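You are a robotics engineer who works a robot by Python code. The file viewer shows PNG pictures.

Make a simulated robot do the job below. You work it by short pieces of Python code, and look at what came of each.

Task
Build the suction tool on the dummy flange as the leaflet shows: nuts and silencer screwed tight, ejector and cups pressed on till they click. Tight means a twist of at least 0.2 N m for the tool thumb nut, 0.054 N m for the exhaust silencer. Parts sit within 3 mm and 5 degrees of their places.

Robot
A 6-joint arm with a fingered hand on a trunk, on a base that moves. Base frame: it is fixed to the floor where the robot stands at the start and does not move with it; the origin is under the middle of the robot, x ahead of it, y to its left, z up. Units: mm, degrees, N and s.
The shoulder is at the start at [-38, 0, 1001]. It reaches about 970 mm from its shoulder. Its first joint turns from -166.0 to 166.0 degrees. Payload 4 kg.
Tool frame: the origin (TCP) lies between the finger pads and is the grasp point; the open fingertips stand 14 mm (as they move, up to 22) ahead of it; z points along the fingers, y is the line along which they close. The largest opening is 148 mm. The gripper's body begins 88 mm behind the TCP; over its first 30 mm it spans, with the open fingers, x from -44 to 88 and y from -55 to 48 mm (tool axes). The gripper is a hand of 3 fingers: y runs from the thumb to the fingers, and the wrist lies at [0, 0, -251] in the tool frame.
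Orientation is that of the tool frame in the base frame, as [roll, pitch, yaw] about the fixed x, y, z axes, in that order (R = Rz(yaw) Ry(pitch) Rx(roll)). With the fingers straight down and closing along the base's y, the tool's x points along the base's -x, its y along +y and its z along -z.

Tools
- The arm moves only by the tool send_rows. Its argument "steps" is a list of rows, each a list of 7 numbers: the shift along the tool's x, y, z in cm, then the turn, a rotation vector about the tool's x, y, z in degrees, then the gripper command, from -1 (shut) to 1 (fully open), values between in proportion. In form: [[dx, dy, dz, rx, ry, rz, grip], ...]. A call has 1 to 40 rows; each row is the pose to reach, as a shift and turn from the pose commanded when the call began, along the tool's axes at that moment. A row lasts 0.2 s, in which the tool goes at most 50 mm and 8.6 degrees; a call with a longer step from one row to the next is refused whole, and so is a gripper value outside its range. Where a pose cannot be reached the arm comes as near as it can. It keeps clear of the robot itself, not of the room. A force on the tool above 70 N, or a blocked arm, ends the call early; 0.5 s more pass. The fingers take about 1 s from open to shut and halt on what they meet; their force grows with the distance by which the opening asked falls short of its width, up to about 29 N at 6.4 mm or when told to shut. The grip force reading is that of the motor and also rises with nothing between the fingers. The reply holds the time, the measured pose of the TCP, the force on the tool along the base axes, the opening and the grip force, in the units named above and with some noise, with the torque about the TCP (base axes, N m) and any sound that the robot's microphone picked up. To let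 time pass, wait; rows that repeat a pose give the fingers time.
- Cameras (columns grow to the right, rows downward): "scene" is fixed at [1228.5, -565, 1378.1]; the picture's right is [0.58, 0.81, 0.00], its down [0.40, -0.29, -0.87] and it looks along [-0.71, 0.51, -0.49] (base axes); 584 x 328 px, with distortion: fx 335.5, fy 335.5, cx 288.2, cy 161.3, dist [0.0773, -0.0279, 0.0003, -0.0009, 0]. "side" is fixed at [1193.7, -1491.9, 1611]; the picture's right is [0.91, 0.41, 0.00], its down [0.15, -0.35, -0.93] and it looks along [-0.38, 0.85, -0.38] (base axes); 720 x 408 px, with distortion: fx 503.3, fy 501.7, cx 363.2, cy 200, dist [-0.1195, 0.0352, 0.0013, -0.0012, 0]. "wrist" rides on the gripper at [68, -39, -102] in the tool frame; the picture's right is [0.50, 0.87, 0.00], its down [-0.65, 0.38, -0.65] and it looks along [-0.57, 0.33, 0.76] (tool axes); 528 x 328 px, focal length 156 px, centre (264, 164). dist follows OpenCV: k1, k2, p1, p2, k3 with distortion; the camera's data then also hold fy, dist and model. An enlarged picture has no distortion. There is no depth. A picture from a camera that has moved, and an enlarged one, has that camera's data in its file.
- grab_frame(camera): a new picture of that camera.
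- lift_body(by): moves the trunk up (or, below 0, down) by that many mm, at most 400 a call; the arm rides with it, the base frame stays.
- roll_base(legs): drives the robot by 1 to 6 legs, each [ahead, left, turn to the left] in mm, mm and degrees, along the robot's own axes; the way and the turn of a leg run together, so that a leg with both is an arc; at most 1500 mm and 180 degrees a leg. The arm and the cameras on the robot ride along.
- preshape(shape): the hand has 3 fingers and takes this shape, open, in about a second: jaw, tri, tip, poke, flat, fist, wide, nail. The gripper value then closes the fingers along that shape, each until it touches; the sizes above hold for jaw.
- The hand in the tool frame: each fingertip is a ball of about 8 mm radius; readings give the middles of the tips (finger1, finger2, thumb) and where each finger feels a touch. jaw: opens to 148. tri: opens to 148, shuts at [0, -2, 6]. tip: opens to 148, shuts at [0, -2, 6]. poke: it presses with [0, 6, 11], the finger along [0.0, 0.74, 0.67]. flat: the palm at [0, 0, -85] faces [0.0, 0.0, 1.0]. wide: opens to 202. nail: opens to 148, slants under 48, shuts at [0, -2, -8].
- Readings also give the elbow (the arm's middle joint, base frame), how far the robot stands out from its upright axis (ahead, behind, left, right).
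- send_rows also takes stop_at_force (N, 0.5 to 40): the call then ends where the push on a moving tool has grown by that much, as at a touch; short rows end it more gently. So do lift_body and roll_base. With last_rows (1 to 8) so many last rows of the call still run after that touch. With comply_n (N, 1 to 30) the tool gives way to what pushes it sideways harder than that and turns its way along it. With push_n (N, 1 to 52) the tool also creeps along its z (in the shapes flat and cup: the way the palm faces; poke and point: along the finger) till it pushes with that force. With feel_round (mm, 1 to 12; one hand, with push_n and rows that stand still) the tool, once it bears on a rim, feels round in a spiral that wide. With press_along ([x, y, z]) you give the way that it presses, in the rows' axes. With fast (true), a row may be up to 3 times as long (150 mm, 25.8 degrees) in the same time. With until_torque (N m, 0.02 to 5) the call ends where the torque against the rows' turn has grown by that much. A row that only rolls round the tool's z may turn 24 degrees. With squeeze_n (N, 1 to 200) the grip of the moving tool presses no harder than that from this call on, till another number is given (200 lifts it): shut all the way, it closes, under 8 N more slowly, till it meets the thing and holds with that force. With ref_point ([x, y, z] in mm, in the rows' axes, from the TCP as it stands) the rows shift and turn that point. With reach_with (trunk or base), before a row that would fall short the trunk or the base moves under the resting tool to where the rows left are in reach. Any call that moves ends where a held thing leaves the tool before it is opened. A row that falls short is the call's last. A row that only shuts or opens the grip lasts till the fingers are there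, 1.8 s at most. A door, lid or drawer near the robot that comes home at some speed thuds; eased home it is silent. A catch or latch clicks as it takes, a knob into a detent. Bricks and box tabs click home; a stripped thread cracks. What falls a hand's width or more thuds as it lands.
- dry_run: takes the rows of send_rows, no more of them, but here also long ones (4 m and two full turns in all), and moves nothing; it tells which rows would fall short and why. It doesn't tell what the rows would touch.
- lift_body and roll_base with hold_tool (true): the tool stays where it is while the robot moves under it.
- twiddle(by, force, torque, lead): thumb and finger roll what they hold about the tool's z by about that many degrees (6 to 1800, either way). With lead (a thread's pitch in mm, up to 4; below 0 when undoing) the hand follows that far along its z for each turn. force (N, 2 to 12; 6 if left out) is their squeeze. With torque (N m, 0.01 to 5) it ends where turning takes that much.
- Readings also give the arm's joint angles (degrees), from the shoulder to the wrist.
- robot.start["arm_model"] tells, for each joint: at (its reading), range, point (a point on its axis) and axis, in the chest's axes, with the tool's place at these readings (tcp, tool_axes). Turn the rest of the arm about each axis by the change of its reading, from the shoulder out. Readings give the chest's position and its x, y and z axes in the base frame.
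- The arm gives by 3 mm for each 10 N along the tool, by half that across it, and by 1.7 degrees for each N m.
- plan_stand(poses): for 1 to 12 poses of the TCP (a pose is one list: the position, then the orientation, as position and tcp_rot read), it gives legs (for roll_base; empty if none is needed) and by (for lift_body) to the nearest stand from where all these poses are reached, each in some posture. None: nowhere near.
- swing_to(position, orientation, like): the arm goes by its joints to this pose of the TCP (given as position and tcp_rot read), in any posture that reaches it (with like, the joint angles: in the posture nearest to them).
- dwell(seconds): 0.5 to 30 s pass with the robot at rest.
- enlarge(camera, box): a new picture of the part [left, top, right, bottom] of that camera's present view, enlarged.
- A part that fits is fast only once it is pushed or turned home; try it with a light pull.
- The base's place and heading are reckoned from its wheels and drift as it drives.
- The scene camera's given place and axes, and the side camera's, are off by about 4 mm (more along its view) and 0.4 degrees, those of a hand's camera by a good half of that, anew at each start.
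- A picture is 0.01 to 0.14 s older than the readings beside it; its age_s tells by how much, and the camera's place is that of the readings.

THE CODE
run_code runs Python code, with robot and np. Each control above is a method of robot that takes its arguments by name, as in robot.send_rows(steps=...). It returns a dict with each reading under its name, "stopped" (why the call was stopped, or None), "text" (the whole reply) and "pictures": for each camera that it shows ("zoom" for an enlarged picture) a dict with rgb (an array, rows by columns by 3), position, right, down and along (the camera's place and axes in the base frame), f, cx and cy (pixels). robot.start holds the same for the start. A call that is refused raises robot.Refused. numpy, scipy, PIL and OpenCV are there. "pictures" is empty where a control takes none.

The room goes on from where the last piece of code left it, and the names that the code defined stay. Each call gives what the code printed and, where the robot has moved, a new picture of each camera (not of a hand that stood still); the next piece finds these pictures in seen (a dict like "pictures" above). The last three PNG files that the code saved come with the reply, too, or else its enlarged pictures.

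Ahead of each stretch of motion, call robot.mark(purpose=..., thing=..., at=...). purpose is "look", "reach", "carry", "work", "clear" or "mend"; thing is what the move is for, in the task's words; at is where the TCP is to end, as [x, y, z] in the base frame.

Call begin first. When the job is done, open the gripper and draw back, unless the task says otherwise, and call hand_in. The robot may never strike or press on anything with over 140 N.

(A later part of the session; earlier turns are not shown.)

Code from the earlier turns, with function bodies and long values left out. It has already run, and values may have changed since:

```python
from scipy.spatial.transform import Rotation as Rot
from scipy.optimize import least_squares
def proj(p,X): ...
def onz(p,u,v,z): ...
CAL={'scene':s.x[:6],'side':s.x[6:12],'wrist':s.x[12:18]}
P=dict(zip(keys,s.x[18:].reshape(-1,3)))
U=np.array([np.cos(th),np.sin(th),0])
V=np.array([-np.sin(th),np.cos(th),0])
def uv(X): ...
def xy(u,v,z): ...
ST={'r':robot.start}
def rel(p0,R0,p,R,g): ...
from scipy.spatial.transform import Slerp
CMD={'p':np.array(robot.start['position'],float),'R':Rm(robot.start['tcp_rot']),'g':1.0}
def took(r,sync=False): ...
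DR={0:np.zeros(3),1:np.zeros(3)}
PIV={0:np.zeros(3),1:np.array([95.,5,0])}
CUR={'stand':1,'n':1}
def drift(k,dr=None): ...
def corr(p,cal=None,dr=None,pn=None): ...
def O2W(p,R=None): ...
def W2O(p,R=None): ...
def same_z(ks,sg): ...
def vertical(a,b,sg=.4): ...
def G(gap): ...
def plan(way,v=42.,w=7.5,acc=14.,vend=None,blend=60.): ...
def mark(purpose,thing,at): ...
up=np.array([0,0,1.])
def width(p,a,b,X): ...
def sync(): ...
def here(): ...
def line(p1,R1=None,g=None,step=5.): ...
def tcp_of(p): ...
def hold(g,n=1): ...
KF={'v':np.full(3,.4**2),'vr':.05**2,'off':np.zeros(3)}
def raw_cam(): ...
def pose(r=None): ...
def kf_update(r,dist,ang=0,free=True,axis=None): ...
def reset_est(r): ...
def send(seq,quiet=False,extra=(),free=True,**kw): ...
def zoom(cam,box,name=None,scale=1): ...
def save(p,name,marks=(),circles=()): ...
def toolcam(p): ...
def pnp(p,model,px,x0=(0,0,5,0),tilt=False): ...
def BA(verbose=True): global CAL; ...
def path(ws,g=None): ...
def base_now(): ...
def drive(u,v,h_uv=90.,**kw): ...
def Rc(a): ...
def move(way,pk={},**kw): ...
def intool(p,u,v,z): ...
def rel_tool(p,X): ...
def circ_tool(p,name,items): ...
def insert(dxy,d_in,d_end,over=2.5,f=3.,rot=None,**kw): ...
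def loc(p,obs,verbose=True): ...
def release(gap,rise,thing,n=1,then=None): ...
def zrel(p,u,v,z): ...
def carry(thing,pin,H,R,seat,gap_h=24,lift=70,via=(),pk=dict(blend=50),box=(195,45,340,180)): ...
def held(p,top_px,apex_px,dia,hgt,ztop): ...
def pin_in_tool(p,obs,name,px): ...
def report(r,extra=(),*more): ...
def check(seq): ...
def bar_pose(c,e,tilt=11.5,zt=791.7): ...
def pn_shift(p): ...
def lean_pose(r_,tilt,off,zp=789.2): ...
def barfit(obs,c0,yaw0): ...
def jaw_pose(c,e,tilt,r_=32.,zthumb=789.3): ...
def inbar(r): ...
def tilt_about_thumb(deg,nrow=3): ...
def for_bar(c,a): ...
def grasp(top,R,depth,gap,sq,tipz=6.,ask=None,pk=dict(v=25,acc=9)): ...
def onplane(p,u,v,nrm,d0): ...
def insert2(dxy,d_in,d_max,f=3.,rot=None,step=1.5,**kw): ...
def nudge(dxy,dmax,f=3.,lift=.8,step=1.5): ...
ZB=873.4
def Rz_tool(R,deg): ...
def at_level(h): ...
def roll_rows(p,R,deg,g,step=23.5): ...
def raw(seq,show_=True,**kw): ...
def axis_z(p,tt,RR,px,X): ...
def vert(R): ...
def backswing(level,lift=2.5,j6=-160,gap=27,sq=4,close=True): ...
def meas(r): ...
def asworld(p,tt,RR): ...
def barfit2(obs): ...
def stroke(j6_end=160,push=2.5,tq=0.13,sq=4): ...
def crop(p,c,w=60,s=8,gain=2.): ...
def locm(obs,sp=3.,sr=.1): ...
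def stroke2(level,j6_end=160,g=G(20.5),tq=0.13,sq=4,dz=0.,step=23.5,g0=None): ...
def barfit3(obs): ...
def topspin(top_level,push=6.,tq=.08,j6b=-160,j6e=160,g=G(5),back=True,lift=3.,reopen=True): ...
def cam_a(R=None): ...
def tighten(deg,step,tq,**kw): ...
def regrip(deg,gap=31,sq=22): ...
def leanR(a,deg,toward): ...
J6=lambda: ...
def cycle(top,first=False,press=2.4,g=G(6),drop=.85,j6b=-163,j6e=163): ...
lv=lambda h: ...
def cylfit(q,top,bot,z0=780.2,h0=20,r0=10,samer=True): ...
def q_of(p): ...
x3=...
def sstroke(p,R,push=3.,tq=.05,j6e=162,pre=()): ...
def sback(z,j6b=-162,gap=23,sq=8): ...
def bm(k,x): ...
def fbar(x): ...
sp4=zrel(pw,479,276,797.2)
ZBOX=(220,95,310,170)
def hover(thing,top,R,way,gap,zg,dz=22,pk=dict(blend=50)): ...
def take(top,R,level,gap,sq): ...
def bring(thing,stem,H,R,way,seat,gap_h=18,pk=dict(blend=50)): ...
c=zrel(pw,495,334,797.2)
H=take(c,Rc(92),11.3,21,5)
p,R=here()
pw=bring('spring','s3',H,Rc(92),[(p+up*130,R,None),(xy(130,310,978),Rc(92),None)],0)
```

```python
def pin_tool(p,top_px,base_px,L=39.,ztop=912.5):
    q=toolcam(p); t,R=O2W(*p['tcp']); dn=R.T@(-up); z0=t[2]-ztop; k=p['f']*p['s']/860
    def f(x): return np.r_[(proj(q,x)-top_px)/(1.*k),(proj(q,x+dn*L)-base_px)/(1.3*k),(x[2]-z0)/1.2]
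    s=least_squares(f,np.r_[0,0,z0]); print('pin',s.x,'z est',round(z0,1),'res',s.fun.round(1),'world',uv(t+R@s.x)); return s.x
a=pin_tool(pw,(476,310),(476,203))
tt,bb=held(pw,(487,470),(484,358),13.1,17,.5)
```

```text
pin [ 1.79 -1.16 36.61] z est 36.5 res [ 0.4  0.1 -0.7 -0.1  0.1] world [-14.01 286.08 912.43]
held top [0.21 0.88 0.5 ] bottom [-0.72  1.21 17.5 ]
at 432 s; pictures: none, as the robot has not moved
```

```python
def slide(dxy,d_in,d_seat,f=2.5,over=2.5,rot=None,slow_in=False):
    p0,R=CMD['p'].copy(),CMD['R']; s=R@np.array([dxy[0],dxy[1],0.]); s[2]=0
    R1=vert(R) if rot is None else rot; sl=Slerp([0,1],Rot.from_matrix([R,R1]))
    seg=lambda a,b,st:list(np.linspace(a,b,max(1,int(np.ceil((b-a)/st)))+1)[1:])
    ds=seg(0,d_in-2.5,5); n0=len(ds)
    ds+=(seg(d_in-2.5,d_in+2.5,1.8)+seg(d_in+2.5,d_seat-3,4.9) if slow_in and d_seat-3>d_in+2.5 else seg(d_in-2.5,d_seat-3,4.9))+seg(d_seat-3,d_seat+over,1.6)
    w=lambda i:min(1,(i+1)/max(1,n0-1))
    seq=[(p0+s*w(i)-up*d,sl([w(i)]).as_matrix()[0],CMD['g']) for i,d in enumerate(ds)]
    r=robot.send_rows(steps=[[float(x) for x in rel(p0,R,*q)] for q in seq],stop_at_force=f); took(r)
    CMD['p'],CMD['R']=seq[-1][0].copy(),seq[-1][1]
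    e=kf_update(r,20,0,True,up if r['stopped'] else None); report(r,('fingertips',),'inn',*e)
    d=p0[2]-pose()[0][2]; print('    went down',round(d,1),'pin at',round(d_in,1),'seat at',round(d_seat,1)); return d
d=slide((2.0,-2.1),19.1,58.1)
pw=zoom('wrist',(220,80,310,170),'a.png',1.8); psd=zoom('side',(295,172,327,196),'b.png',1.3)
```

```text
t=436.2 uv=[-14.52 286.65 890.59] rpy=[-179.76   -0.23   27.43] F=[-0.3, -1.0, 1.5] M=[-0.01, 0.0, -0.02] gap=10.1 ff=4.9 inn [ 0.12 -0.62  2.15] [ 0.32 -0.09  0.06]
    STOP stopped in row 16: the force on the tool changed by as much as was asked; the commanded po
    fingertips : [[10.6, 6.2, 4.7], [-11.0, 6.6, 4.5], [0.0, -10.8, 6.1]]
    touch : [[4.8, 3.8, 5.5], [-6.6, 3.9, 4.6], [-0.1, -4.7, 5.7]]
    went down 58.5 pin at 19.1 seat at 58.1
at 436 s; pictures: scene, wrist, side, a.png, b.png
```

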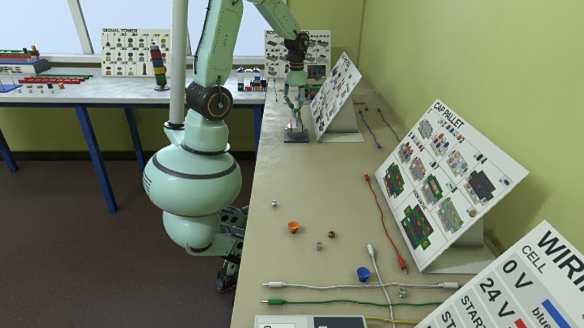

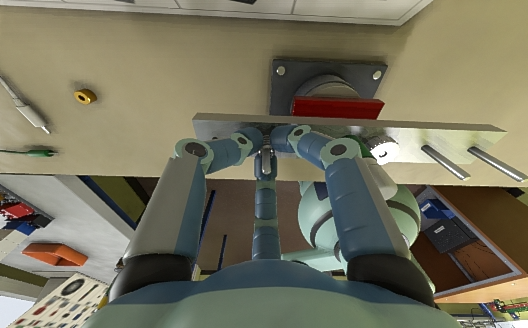

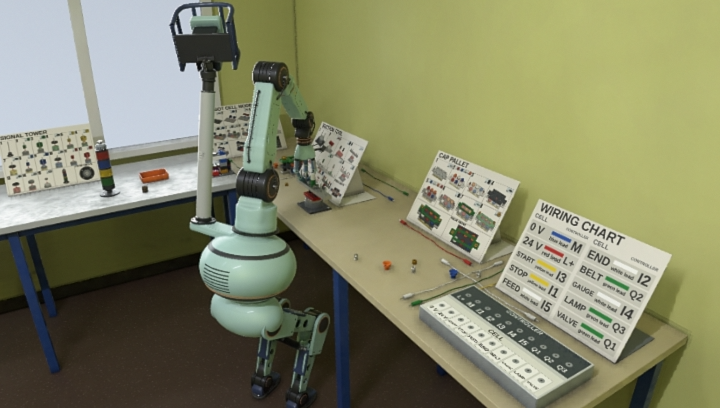

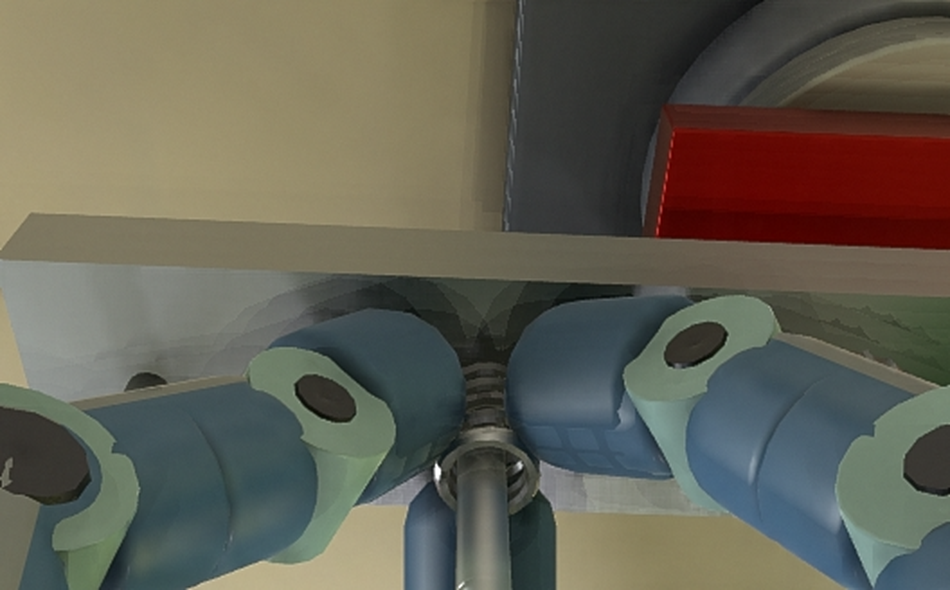

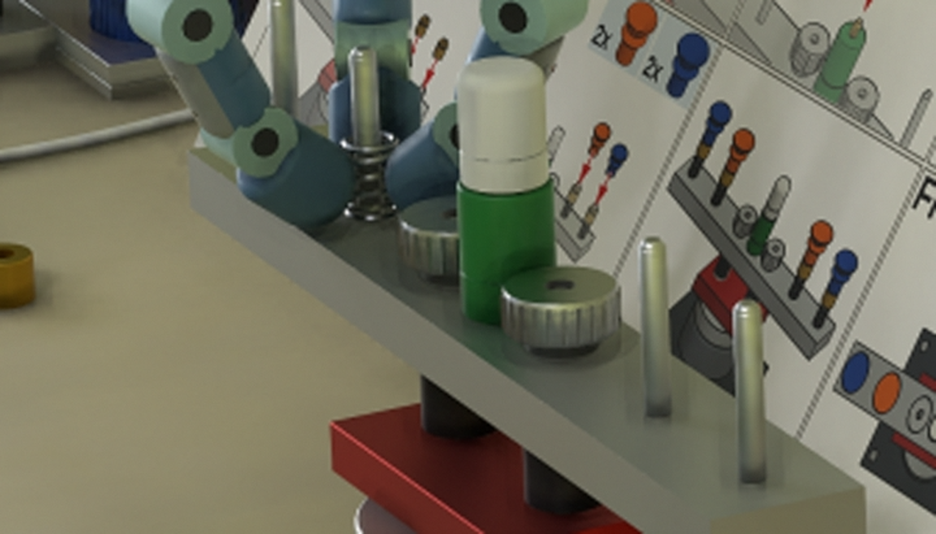

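```python
def letgo(thing,gap,ztop):
    p,R=here(); mark('clear',thing,np.r_[p[:2],ztop])
    seq=hold(G(gap),1); CMD['g']=G(gap); seq+=plan([(np.r_[p[:2],ztop],vert(R) if False else R,G(gap))]); return send(seq)
r=letgo('spring',19,935)
p,R=here()
pw=hover('spring',P['spring1'],Rc(130),[(p+up*28+U*15,Rc(97),G(22)),(xy(260,270,965),Rc(115),G(24))],24,797.5,pk=dict(blend=60))
```

```text
t=438.2 uv=[-14.04 286.7  934.5 ] rpy=[-179.76   -0.22   27.42] F=[-0.1, 0.0, 0.9] M=[0.0, 0.02, 0.02] gap=19.8 ff=0.1 inn [ 1.37 -0.74 -1.39] [-0.01  0.02 -0.02] rows 5
t=442.4 uv=[538.95 206.2  819.32] rpy=[-179.7     0.19   65.51] F=[0.4, -0.2, -0.1] M=[-0.01, 0.02, 0.0] gap=24.1 ff=0.0 inn [-0.22  0.24 -0.29] [-0.05  0.36  0.11] rows 20
    joint angles : [84.5, 17.5, 0.0, 129.0, 20.0, 34.3, 7.4]
at 442 s; pictures: scene, wrist, side, a.png
```

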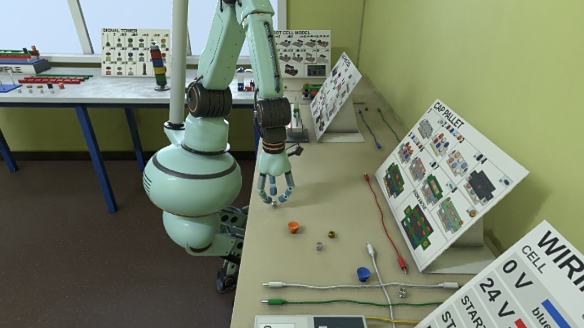

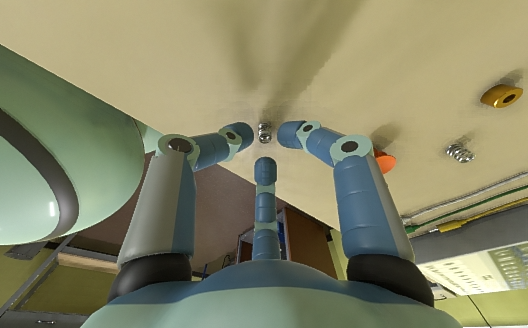

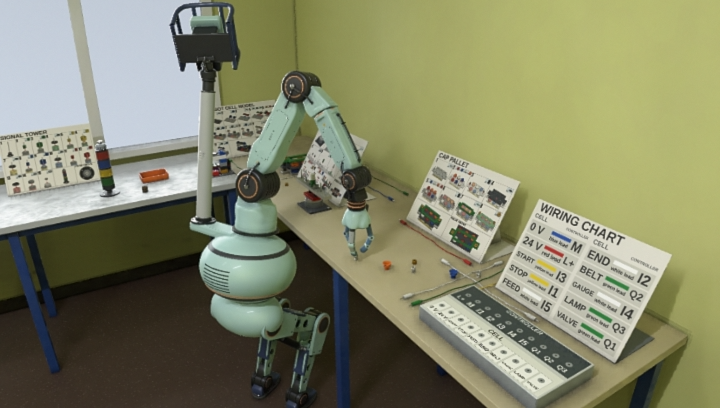

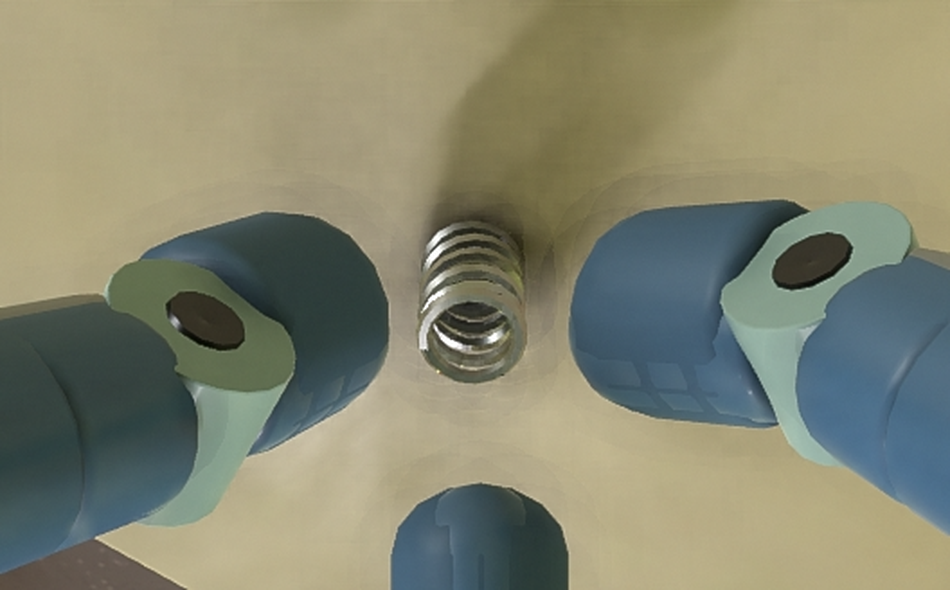

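```python
c=zrel(pw,473,337,797.2); print(uv(c))
H=take(c,Rc(130),11.3,21,5); print(H)
assert 7<ST['r']['finger_gap']<16
p,R=here()
pw=bring('spring','s4',H,Rc(150),[(p+up*90,R,None),(xy(280,270,975),Rc(138),None),(xy(20,285,975),Rc(148),None)],0)
```

```text
[538.83 205.14 797.2 ]
t=444.7 uv=[539.05 205.57 797.81] rpy=[179.59  -0.16  65.54] F=[1.0, 0.4, 0.0] M=[0.0, -0.01, 0.0] gap=8.5 ff=5.7 inn [1.1  0.59 0.78] [-0.02 -0.44  0.14] rows 6
    mean force : [0.07, -0.21, -0.26]
    fingertips : [[10.8, 5.3, 6.1], [-11.6, 6.5, 4.6], [-0.7, -10.8, 6.1]]
    touch : [[4.9, 3.9, 6.1], [-6.0, 4.5, 5.5], [0.4, -4.4, 5.8]]
17.605093980038646
t=449.4 uv=[-57.33 285.79 948.37] rpy=[-179.81    0.23   85.08] F=[-0.1, 0.1, 0.9] M=[0.0, 0.01, -0.01] gap=8.7 ff=5.2 inn [1.28 0.29 0.28] [-0.21  0.21 -0.32] rows 22
    fingertips : [[11.6, 7.0, 5.7], [-11.0, 6.6, 5.0], [0.3, -9.4, 6.2]]
    touch : [[6.2, 4.1, 6.1], [-5.8, 4.6, 4.6], [-0.2, -4.5, 6.3]]
    joint angles : [-17.8, 1.1, 0.0, 111.7, -3.8, 56.7, 108.5]
at 449 s; pictures: scene, wrist, side, a.png
```

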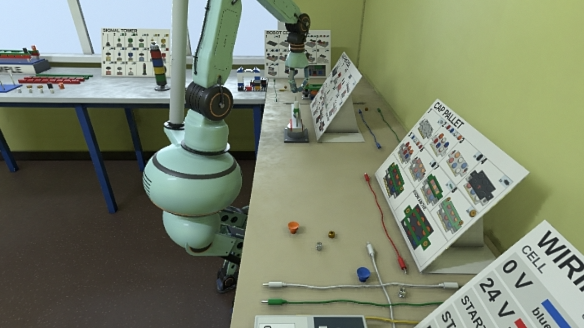

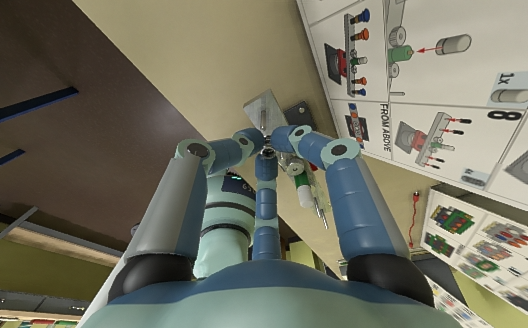

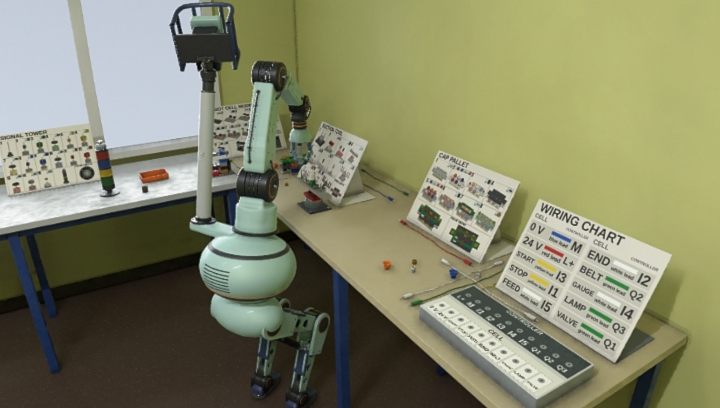

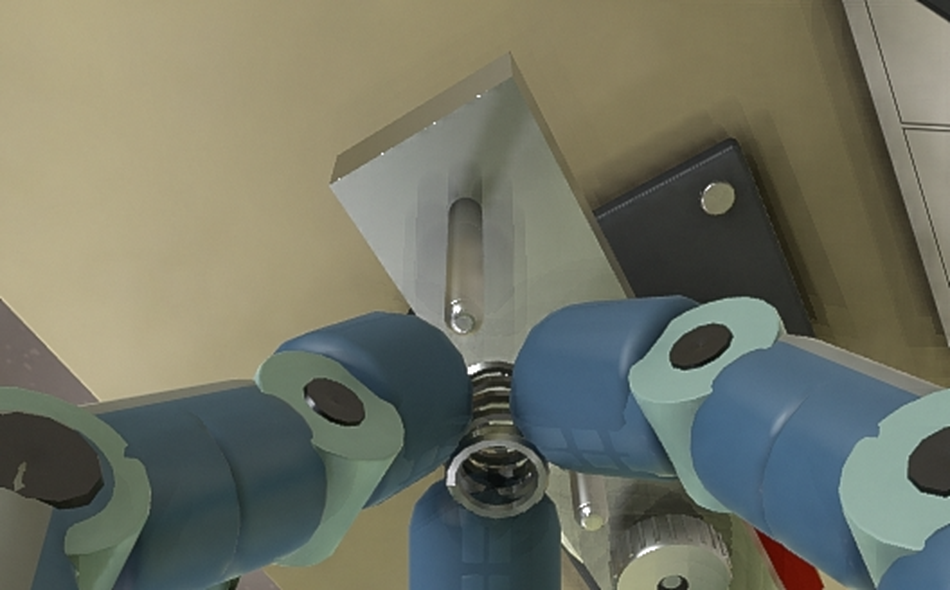

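```python
a=pin_tool(pw,(462,323),(465,213))
tt,bb=held(pw,(497,474),(492,361),13.1,17,.6)
dxy=a[:2]-(tt[:2]+bb[:2])/2; din=a[2]-H; print(dxy)
d=slide(dxy,din,din+39)
psd=zoom('side',(293,170,327,196),'b.png',1.3)
if d>din+36.5:
    r=letgo('spring',19,935)
    p,R=here()
    pw=hover('spring',P['spring2'],Rc(150),[(p+up*28+U*15,Rc(150),G(22)),(xy(260,285,965),Rc(150),G(24))],24,797.5,pk=dict(blend=60))
```

```text
pin [-0.53 -2.21 35.58] z est 35.9 res [ 0.4 -0.3 -0.7  0.5 -0.2] world [-59.02 284.06 912.81]
held top [0.23 2.3  0.6 ] bottom [-0.63  2.38 17.6 ]
[-0.33 -4.55]
t=453.3 uv=[-60.98 283.74 889.84] rpy=[179.98  -0.09  85.07] F=[0.7, 0.2, 1.8] M=[-0.05, 0.03, 0.01] gap=8.2 ff=5.2 inn [1.   0.82 0.94] [ 0.17 -0.06 -0.03]
    STOP stopped in row 16: the force on the tool changed by as much as was asked; the commanded po
    fingertips : [[11.6, 7.0, 5.7], [-11.0, 6.6, 5.0], [0.3, -9.4, 6.2]]
    touch : [[5.7, 5.4, 6.9], [-6.2, 5.3, 5.5], [-0.8, -3.5, 5.8]]
    went down 58.5 pin at 18.0 seat at 57.0
t=455.3 uv=[-60.89 284.12 935.13] rpy=[-180.     -0.12   85.08] F=[0.0, 0.3, -0.2] M=[0.05, -0.03, 0.02] gap=17.9 ff=0.1 inn [0.9  0.83 0.35] [0.06 0.05 0.02] rows 5
t=460.4 uv=[709.77 322.49 820.61] rpy=[179.98  -0.21  85.55] F=[0.1, 0.2, -1.2] M=[0.04, 0.01, 0.04] gap=22.4 ff=0.0 inn [2.13 3.9  1.16] [ 0.29 -0.05  0.21] rows 25
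    joint angles : [84.7, 41.0, 0.0, 85.4, 14.2, 53.4, -4.7]
at 460 s; pictures: scene, wrist, side, b.png, a.png
```

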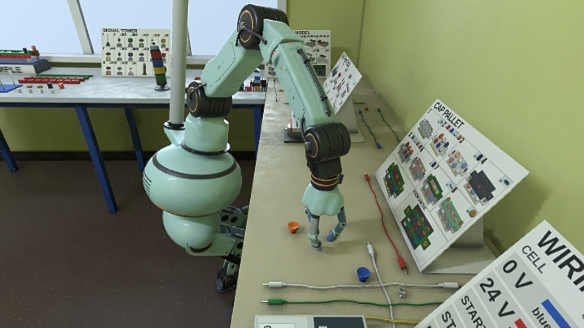

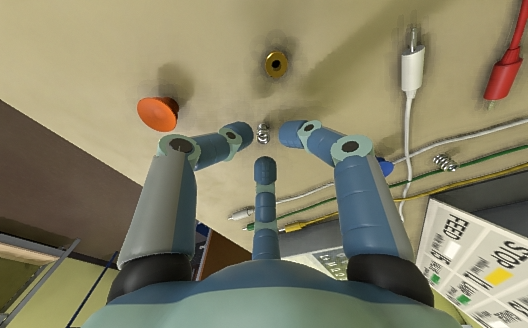

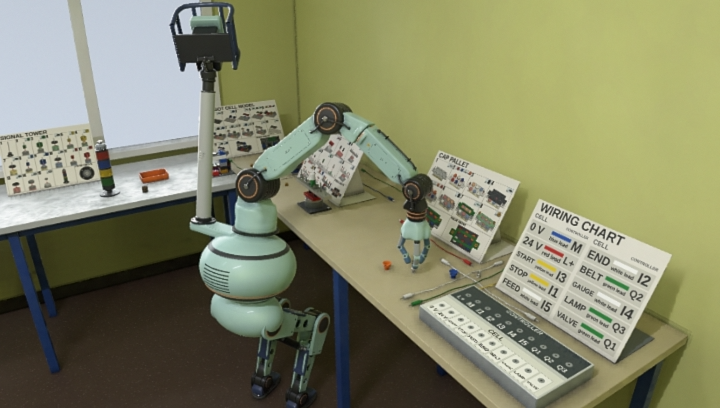

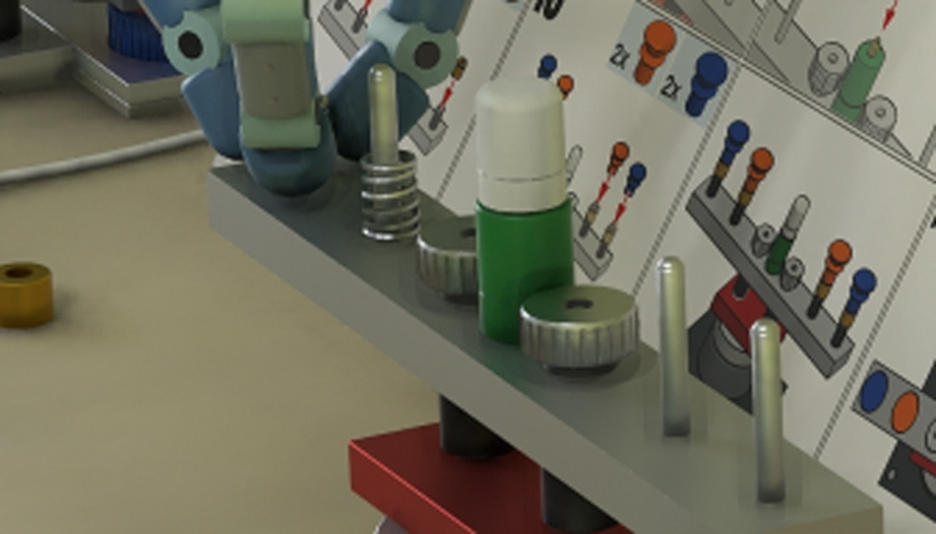

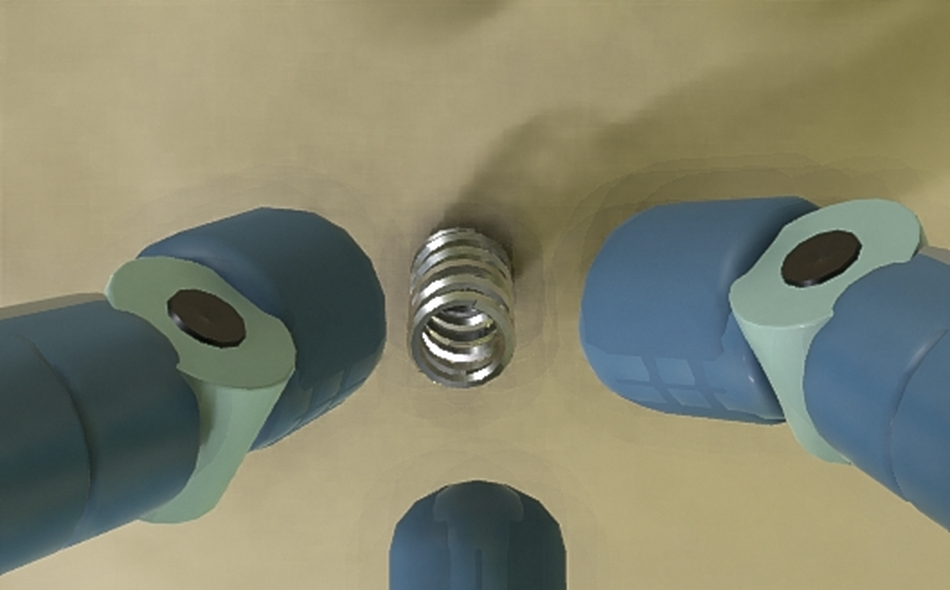

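```python
po=zoom('wrist',(125,80,190,140),'b.png',1.8); pcA=zoom('wrist',(255,45,300,85),'c.png',1.3)
def take(top,R,level,gap,sq,ask=-1.):
    gp=np.r_[top[:2],780.2+6+level]; p,_=here()
    seq=plan([(gp+up*min(12,.55*(p[2]-gp[2])),R,G(gap)),(gp+up*3,R,G(gap))],v=25,acc=9)
    KF['v']=KF['v']+1.; r=send(seq,quiet=True); print('   resid',(here()[0]-gp)[:2])
    seq=path([(gp,R)],G(gap))+path([(gp,R)]*2,ask)
    r=send(seq,extra=('fingertips',),squeeze_n=sq); return here()[0][2]-780.2
c=zrel(pw,463,343,797.2); print(uv(c))
H=take(c,Rc(150),11.3,22,5); print(H)
assert 7<ST['r']['finger_gap']<16
p,R=here()
pw=bring('spring','s2',H,Rc(150),[(p+up*90,R,None),(xy(330,290,965),Rc(150),None)],0)
```

```text
[710.86 319.86 797.2 ]
   resid [-0.38  0.29]
t=462.8 uv=[711.09 319.33 797.17] rpy=[-179.92    0.08   85.46] F=[-0.4, 0.8, 0.4] M=[-0.01, 0.0, 0.01] gap=7.6 ff=4.9 inn [-0.23 -1.28 -0.75] [-0.22  0.27  0.17] rows 3
    mean force : [0.22, 0.0, -0.26]
    fingertips : [[11.0, 6.2, 6.5], [-11.4, 5.8, 6.2], [0.0, -10.3, 5.7]]
    touch : [[6.2, 4.6, 6.2], [-6.4, 3.8, 6.1], [-0.3, -6.1, 6.5]]
16.970164922572962
t=467.5 uv=[130.17 284.48 946.63] rpy=[-180.      0.14   85.48] F=[0.2, -0.9, 0.1] M=[0.01, -0.01, -0.03] gap=7.3 ff=5.2 inn [-0.1   0.94 -1.51] [-0.19  0.02  0.12] rows 21
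    fingertips : [[11.0, 6.2, 6.5], [-11.4, 5.8, 6.2], [0.4, -12.2, 7.1]]
    touch : [[5.1, 4.1, 6.3], [-5.4, 3.9, 5.9], [0.3, -6.1, 6.1]]
    joint angles : [9.7, -13.6, 0.0, 129.8, 2.3, 52.9, 77.6]
at 467 s; pictures: scene, wrist, side, b.png, c.png, a.png
```

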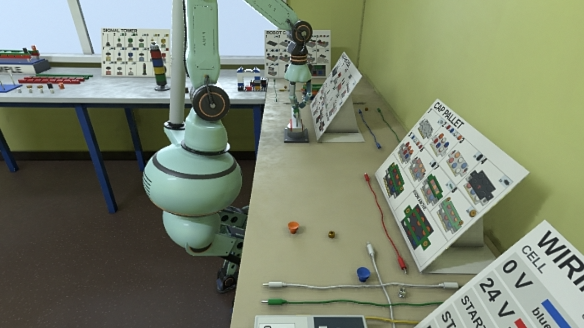

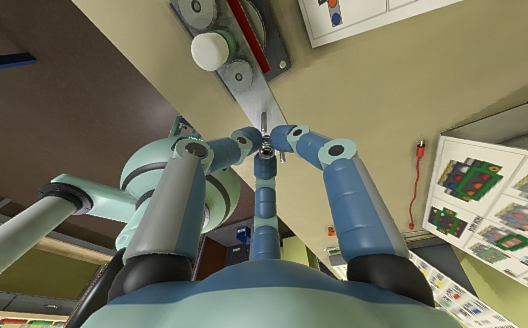

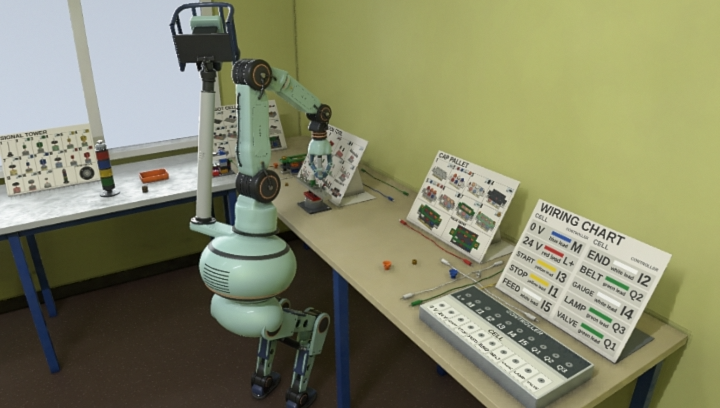

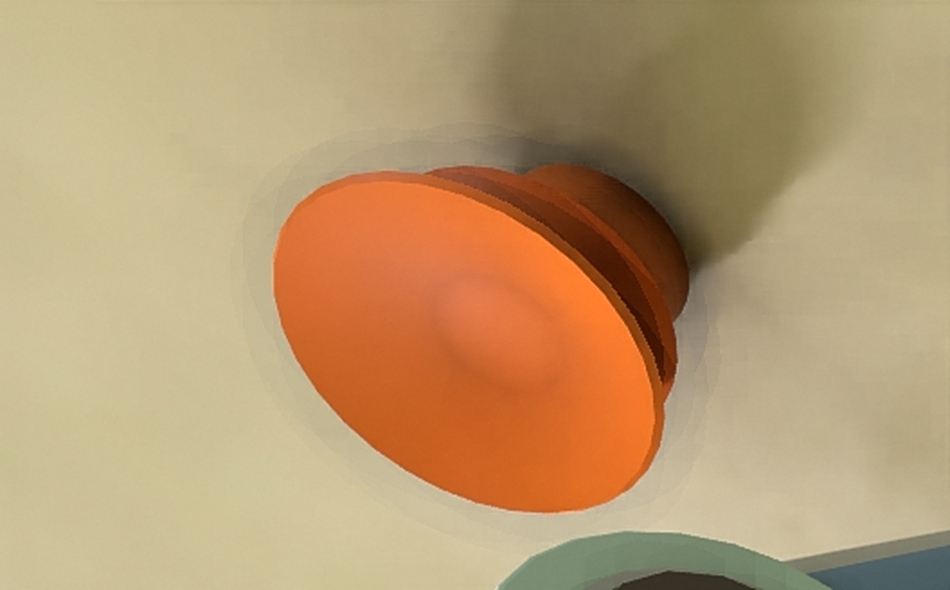

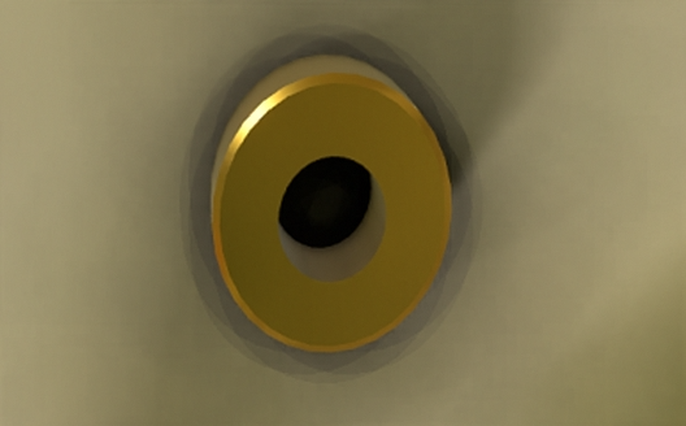

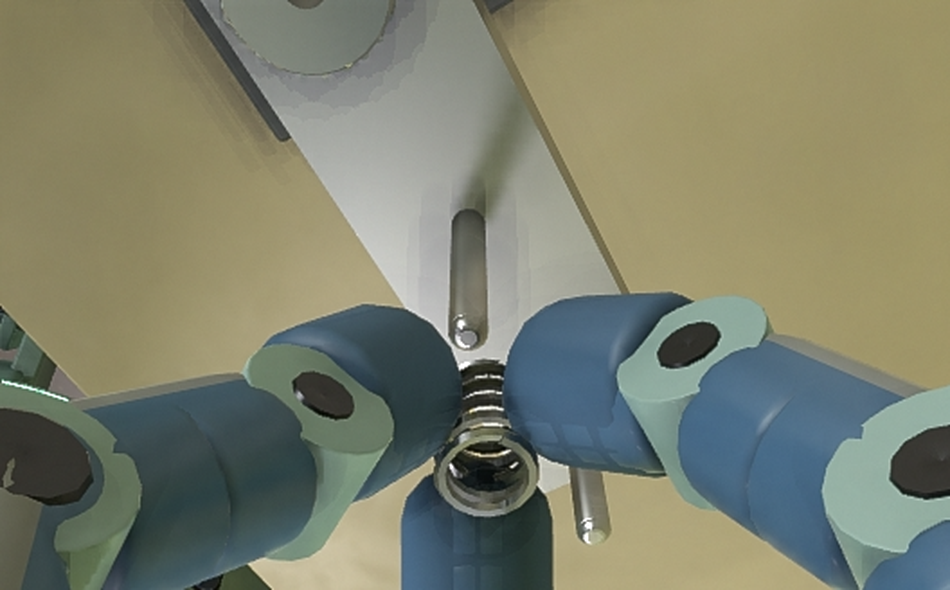

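```python
a=pin_tool(pw,(467,338),(468,225))
tt,bb=held(pw,(487,472),(483,360),13.1,17,.2)
dxy=a[:2]-(tt[:2]+bb[:2])/2; din=a[2]-H; print(dxy)
d=slide(dxy,din,din+39)
if d>din+36.5: r=letgo('spring',19,952)
psd=zoom('side',(293,170,333,200),'b.png',1.5)
print('collarA',uv(zrel(pcA,332,216,791.3)))
q=q_of(po); 
xo=cylfit(q,[(274,270),(330,186),(400,181),(520,225),(620,330),(655,430),(610,503),(545,512),(400,468),(300,355)],[],h0=21,r0=14) if False else None
for h in (20,21,22,23):
    pts=np.array([onz(q,*a,780.2+h)[:2] for a in [(274,270),(330,186),(400,181),(520,225),(620,330),(655,430),(610,503),(545,512),(400,468),(300,355)]])
    s=least_squares(lambda x:np.linalg.norm(pts-x[:2],axis=1)-x[2],np.r_[pts.mean(0),14]); c=s.x
    print(h,uv(np.r_[c[:2],0]),2*c[2],'neck r',[np.linalg.norm(onz(q,*a,780.2)[:2]-c[:2]).round(1) for a in [(550,164),(620,185),(675,240),(689,285)]])
```

```text
pin [-1.43 -0.87 33.76] z est 34.1 res [ 0.3 -0.4 -0.5  0.6 -0.3] world [130.17 282.74 912.88]
held top [0.14 0.92 0.2 ] bottom [-0.89  1.16 17.2 ]
[-1.05 -1.9 ]
t=471.1 uv=[129.08 282.83 889.07] rpy=[180.     0.1   85.55] F=[1.2, 0.4, 1.4] M=[0.01, 0.01, 0.03] gap=7.4 ff=5.4 inn [0.39 0.4  0.73] [-0.23  0.01  0.15]
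    STOP stopped in row 15: the force on the tool changed by as much as was asked; the commanded po
    fingertips : [[11.0, 6.2, 6.5], [-11.4, 5.8, 6.2], [0.4, -12.2, 7.1]]
    touch : [[5.8, 4.2, 5.9], [-5.6, 4.5, 5.7], [0.0, -6.7, 6.0]]
    went down 57.6 pin at 16.8 seat at 55.8
t=473.2 uv=[128.87 282.57 952.68] rpy=[179.96   0.15  85.57] F=[-0.3, -0.1, 0.4] M=[0.0, 0.01, -0.04] gap=18.4 ff=0.0 inn [-0.96 -0.28  1.82] [-0.11 -0.09  0.06] rows 6
collarA [666.39 356.24 791.3 ]
20 [648.37 256.6    0.  ] 28.272033065775737 neck r [np.float64(9.2), np.float64(9.7), np.float64(9.8), np.float64(9.4)]
21 [648.34 257.43   0.  ] 28.037531112461725 neck r [np.float64(8.7), np.float64(8.9), np.float64(9.0), np.float64(8.8)]
22 [648.31 258.27   0.  ] 27.803029159148597 neck r [np.float64(8.3), np.float64(8.1), np.float64(8.2), np.float64(8.3)]
23 [648.28 259.11   0.  ] 27.568527205846564 neck r [np.float64(7.9), np.float64(7.4), np.float64(7.4), np.float64(7.7)]
at 473 s; pictures: scene, wrist, side, b.png
```

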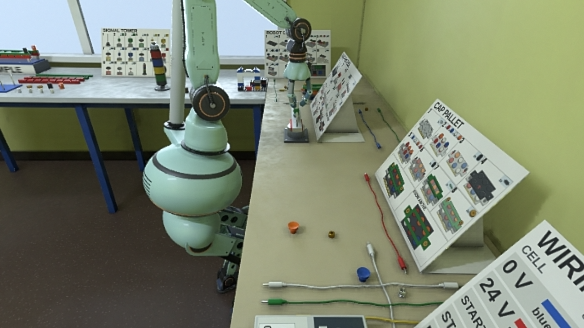

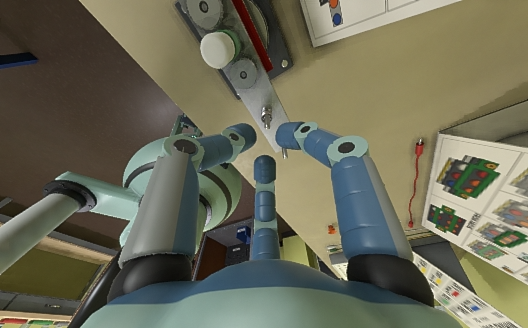

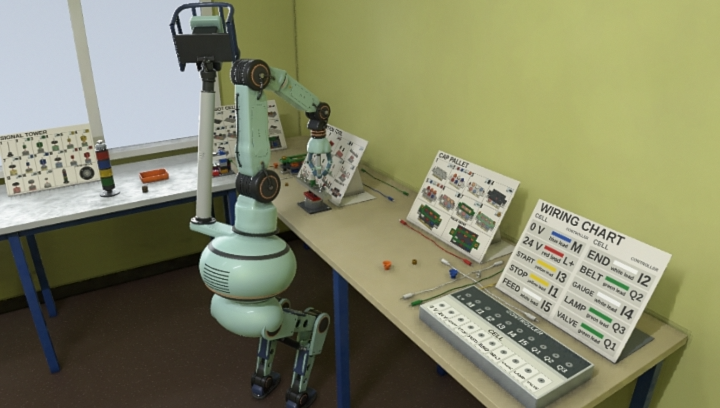

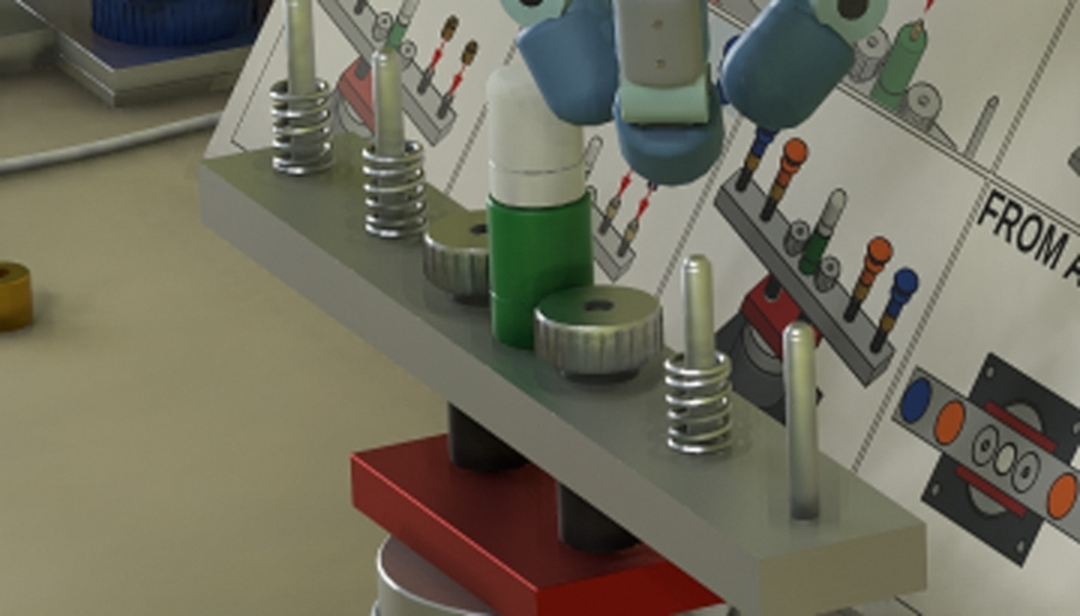

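```python
sp3=np.r_[x3[:2],797.2]; sp3[:2]=(sp3[:2]+P['spring3'][:2])/2; print(uv(sp3))
p,R=here()
for ln in (0,8,11,14):
    RR=leanR(200,ln,219); g=np.r_[sp3[:2],780.2+11.5]-RR[:,2]*6
    seq=path([(xy(500,380,950),Rc(170)),(g-RR[:,2]*40,RR),(g,RR)]); print(ln,check(seq)[:260])
def pose6(p,R):
    p,R=W2O(p,R); return [float(v) for v in np.r_[p,Rot.from_matrix(R).as_euler('xyz',degrees=True)]]
print(robot.plan_stand(poses=[pose6(sp3,Rc(210)),pose6(P['s1'],Rc(210))])['text'])
```

```text
[845.08 477.41 797.2 ]
0 would fall short: row 2, 3 (row 2: the arm is stretched; short by 71.0 mm and 6.0 degrees; no clear posture reaches the last pose from here; it does with the base 0.0 mm ahead and -200.0 to the left; it does with the tool turned by [0.0, -30.0, 0.0] degrees ab
8 would fall short: row 2, 3 (row 2: the arm is stretched; short by 24.0 mm and 2.0 degrees; no clear posture reaches the last pose from here; it does with the base 0.0 mm ahead and -100.0 to the left; it does with the tool turned by [21.0, -21.0, 3.0] degrees a
11 would fall short: row 2, 3 (row 2: the arm is stretched; short by 3.0 mm and 0.0 degrees; no clear posture reaches the last pose from here; it does with the base 0.0 mm ahead and -100.0 to the left; it does with the tool turned by [0.0, -15.0, 0.0] degrees abo
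14 every row is in reach
legs: [[-300.0, -375.0, 0.0]]
by: 100.0
at 473 s; pictures: scene, wrist, side
```

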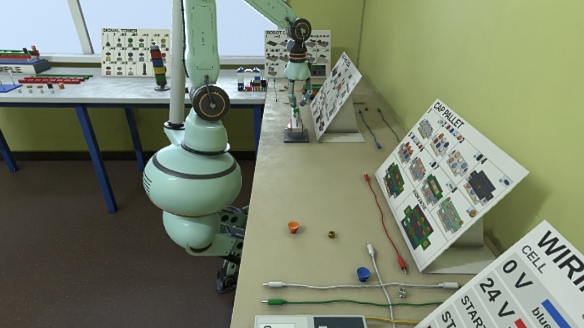

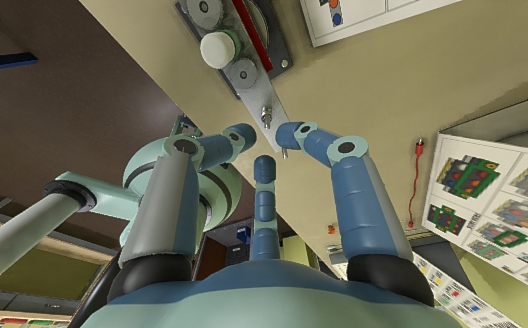

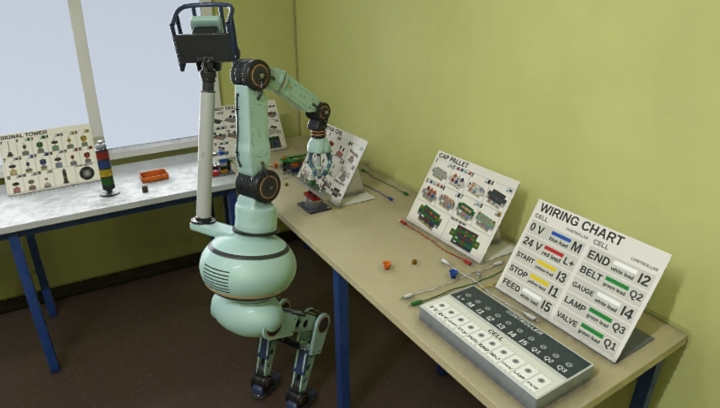

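```python
def driveN(pts,purpose,thing,at):
    b,h=base_now(); b=b[:2].copy(); legs=[]; dr=DR[CUR['stand']][2]
    for u,v,hu in pts:
        tgt=W2O(xy(u,v,0))[:2]; dh=(hu-34.6)-dr-h
        if abs(dh)<.8: dh=0.
        d=Rot.from_euler('z',-h,degrees=True).as_matrix()[:2,:2]@(tgt-b); th=np.radians(dh)
        if abs(th)>1e-3: d=np.linalg.solve(np.array([[np.sin(th),-(1-np.cos(th))],[1-np.cos(th),np.sin(th)]])/th,d)
        legs.append([float(d[0]),float(d[1]),float(dh)]); b=tgt; h+=dh
    print(np.round(legs,1)); mark(purpose,thing,at); A,t=drift(CUR['stand'])
    r=took(robot.roll_base(legs=legs)); reset_est(r)
    b,h=base_now(); k=max(DR)+1; PIV[k]=b; DR[k]=np.r_[(A@b+t-b)[:2],dr]; CUR['stand']=k
    report(r,('robot x, y, heading','joint angles')); print('base uv',uv(O2W(b)),h+34.6+dr); return r
print(uv(O2W(base_now()[0])),DR[CUR['stand']])
r=driveN([(285,-122,105),(548,-110,90)],'reach','spring',sp3)
pl=zoom('wrist',(0,0,528,328),'a.png',2.4)
```

```text
[223.72  21.31   0.  ] [ 3.25 -4.1  -0.3 ]
[[-156.2   -3.6  -13.7]
 [ -22.5 -263.1  -15. ]]
t=477.2 uv=[593.2  162.92 952.98] rpy=[179.93   0.24  56.35] F=[-0.3, 0.1, 0.0] M=[-0.04, 0.0, -0.02] gap=18.4 ff=0.0
    joint angles : [9.3, -14.6, 0.0, 129.5, 2.1, 54.3, 78.1]
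    robot x, y, heading : [383.6, -397.5, 55.3]
base uv [ 545.79 -112.57    0.  ] 89.38666375994299
at 477 s; pictures: scene, wrist, side, a.png
```

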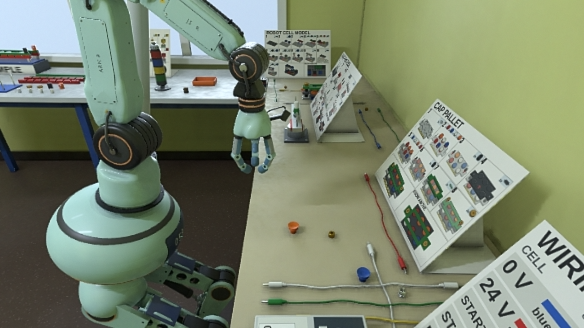

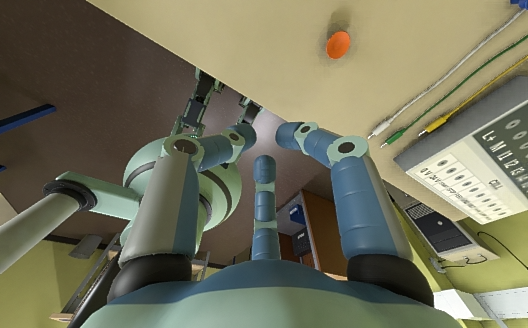

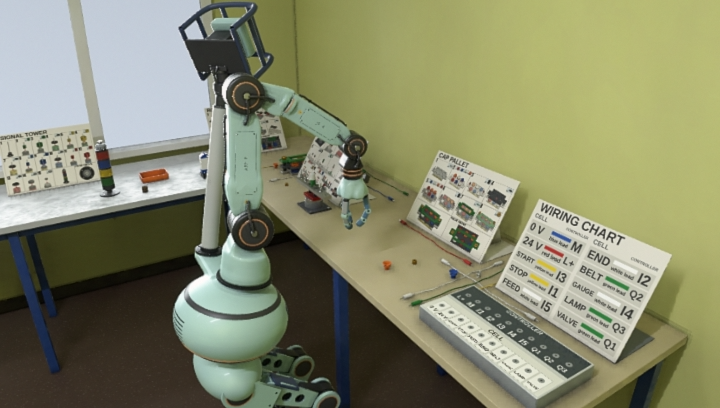

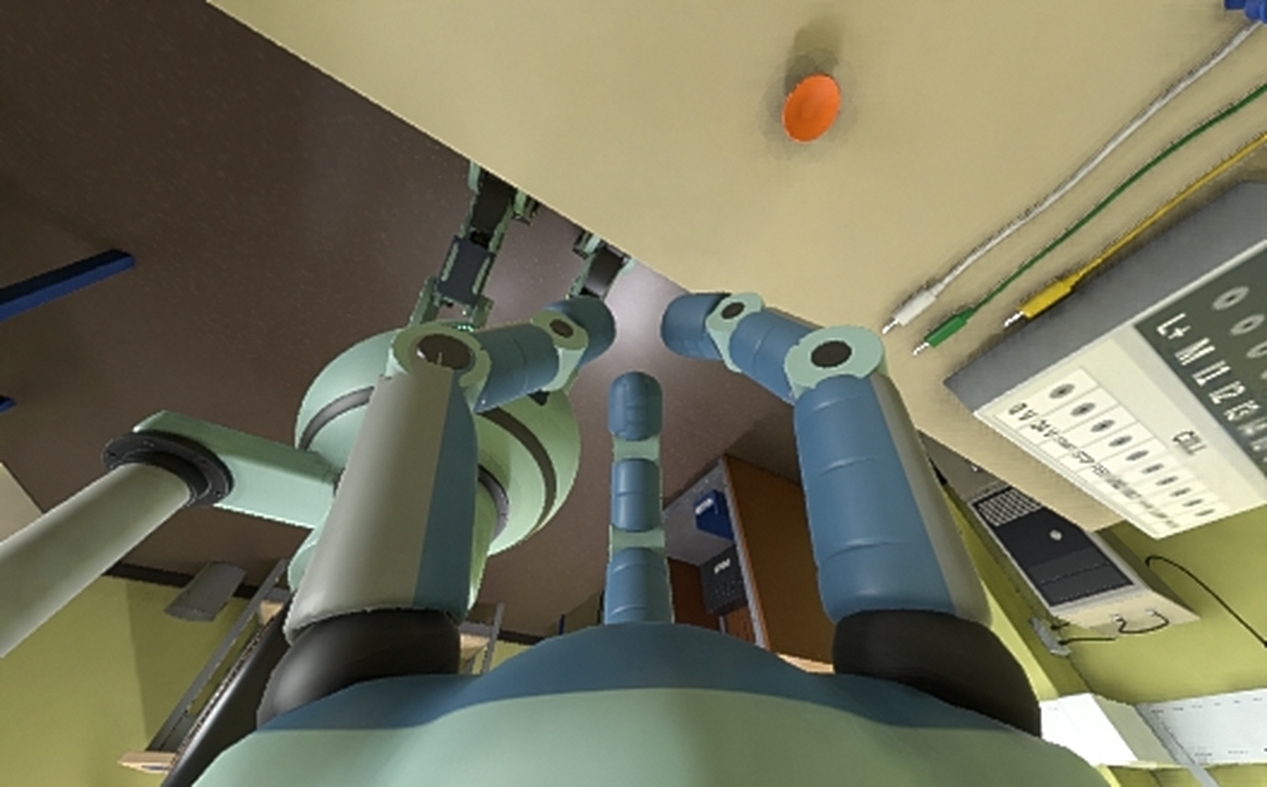

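```python
P['orangeA']=xy(648.2,257.8,802.); P['collarA']=xy(666.5,355.6,791.3); P['spring3']=sp3.copy()
def fixstand(obs,lines=(),keep=True):
    k=CUR['stand']; base=SF.setdefault(k,dict(d0=DR[k].copy(),obs=[],lines=[]))
    O=base['obs']+list(obs); Ls=base['lines']+list(lines); pids=sorted({p['pid'] for p,_ in O}|{l[0]['pid'] for l in Ls})
    def f(x):
        dr=dict(DR); dr[k]=x[:3]; pn={i:x[3+6*j:9+6*j] for j,i in enumerate(pids)}; out=[(x[:3]-base['d0'])/[15,15,2],(x[3:].reshape(-1,6)/[1,1,1,.12,.12,.15]).ravel()]
        for p,o in O:
            q=corr(p,CAL,dr,pn); kk=max(1,p['f']*p['s']/860*.7); out+=[(proj(q,P[n])-c)/(1.8*kk) for n,c in o.items()]
        for p,px,ax,val in Ls: out.append([(uv(onz(corr(p,CAL,dr,pn),*px,780.2))[ax]-val)/1.5])
        return np.concatenate(out)
    s=least_squares(f,np.r_[DR[k],np.zeros(6*len(pids))]); print('drift',DR[k],'->',s.x[:3],'res max',np.abs(s.fun).max().round(1),'last pn',s.x[-6:-3]); DR[k]=s.x[:3].copy()
    if keep: base['obs'],base['lines']=O,Ls
SF={}
print(uv(zrel(pl,812,108,802)),[uv(zrel(pl,*a,780.2)) for a in [(205,0),(440,140),(690,291)]])
fixstand([(pl,{'orangeA':(812,108)})],[(pl,a,1,130.) for a in [(205,0),(440,140),(690,291)]])
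```

```text
[644.22 260.4  802.  ] [array([356.45, 136.55, 780.2 ]), array([470.51, 136.54, 780.2 ]), array([659.5 , 135.13, 780.2 ])]
drift [ 1.74 -5.08 -0.3 ] -> [  5.82 -13.16   0.38] res max 1.2 last pn [ 0.02  0.39 -0.39]
at 477 s; pictures: none, as the robot has not moved
```

```python
p,R=here()
pw=hover('spring',sp3,Rc(150),[((p+np.r_[sp3[:2],935])/2,Rc(138),G(22))],22,797.5,dz=30,pk=dict(blend=60))
pl=zoom('wrist',(120,20,410,230),'b.png',1.8)
```

```text
t=480.7 uv=[845.32 477.2  827.15] rpy=[-179.81   -0.08   85.2 ] F=[0.7, -0.8, 0.3] M=[0.01, -0.01, 0.0] gap=20.8 ff=0.2 inn [ 0.1  -0.45 -0.52] [ 0.12  0.24 -0.27] rows 16
    joint angles : [25.9, 53.0, 0.0, 42.5, 5.2, 74.5, 33.6]
at 481 s; pictures: scene, wrist, side, a.png, b.png
```

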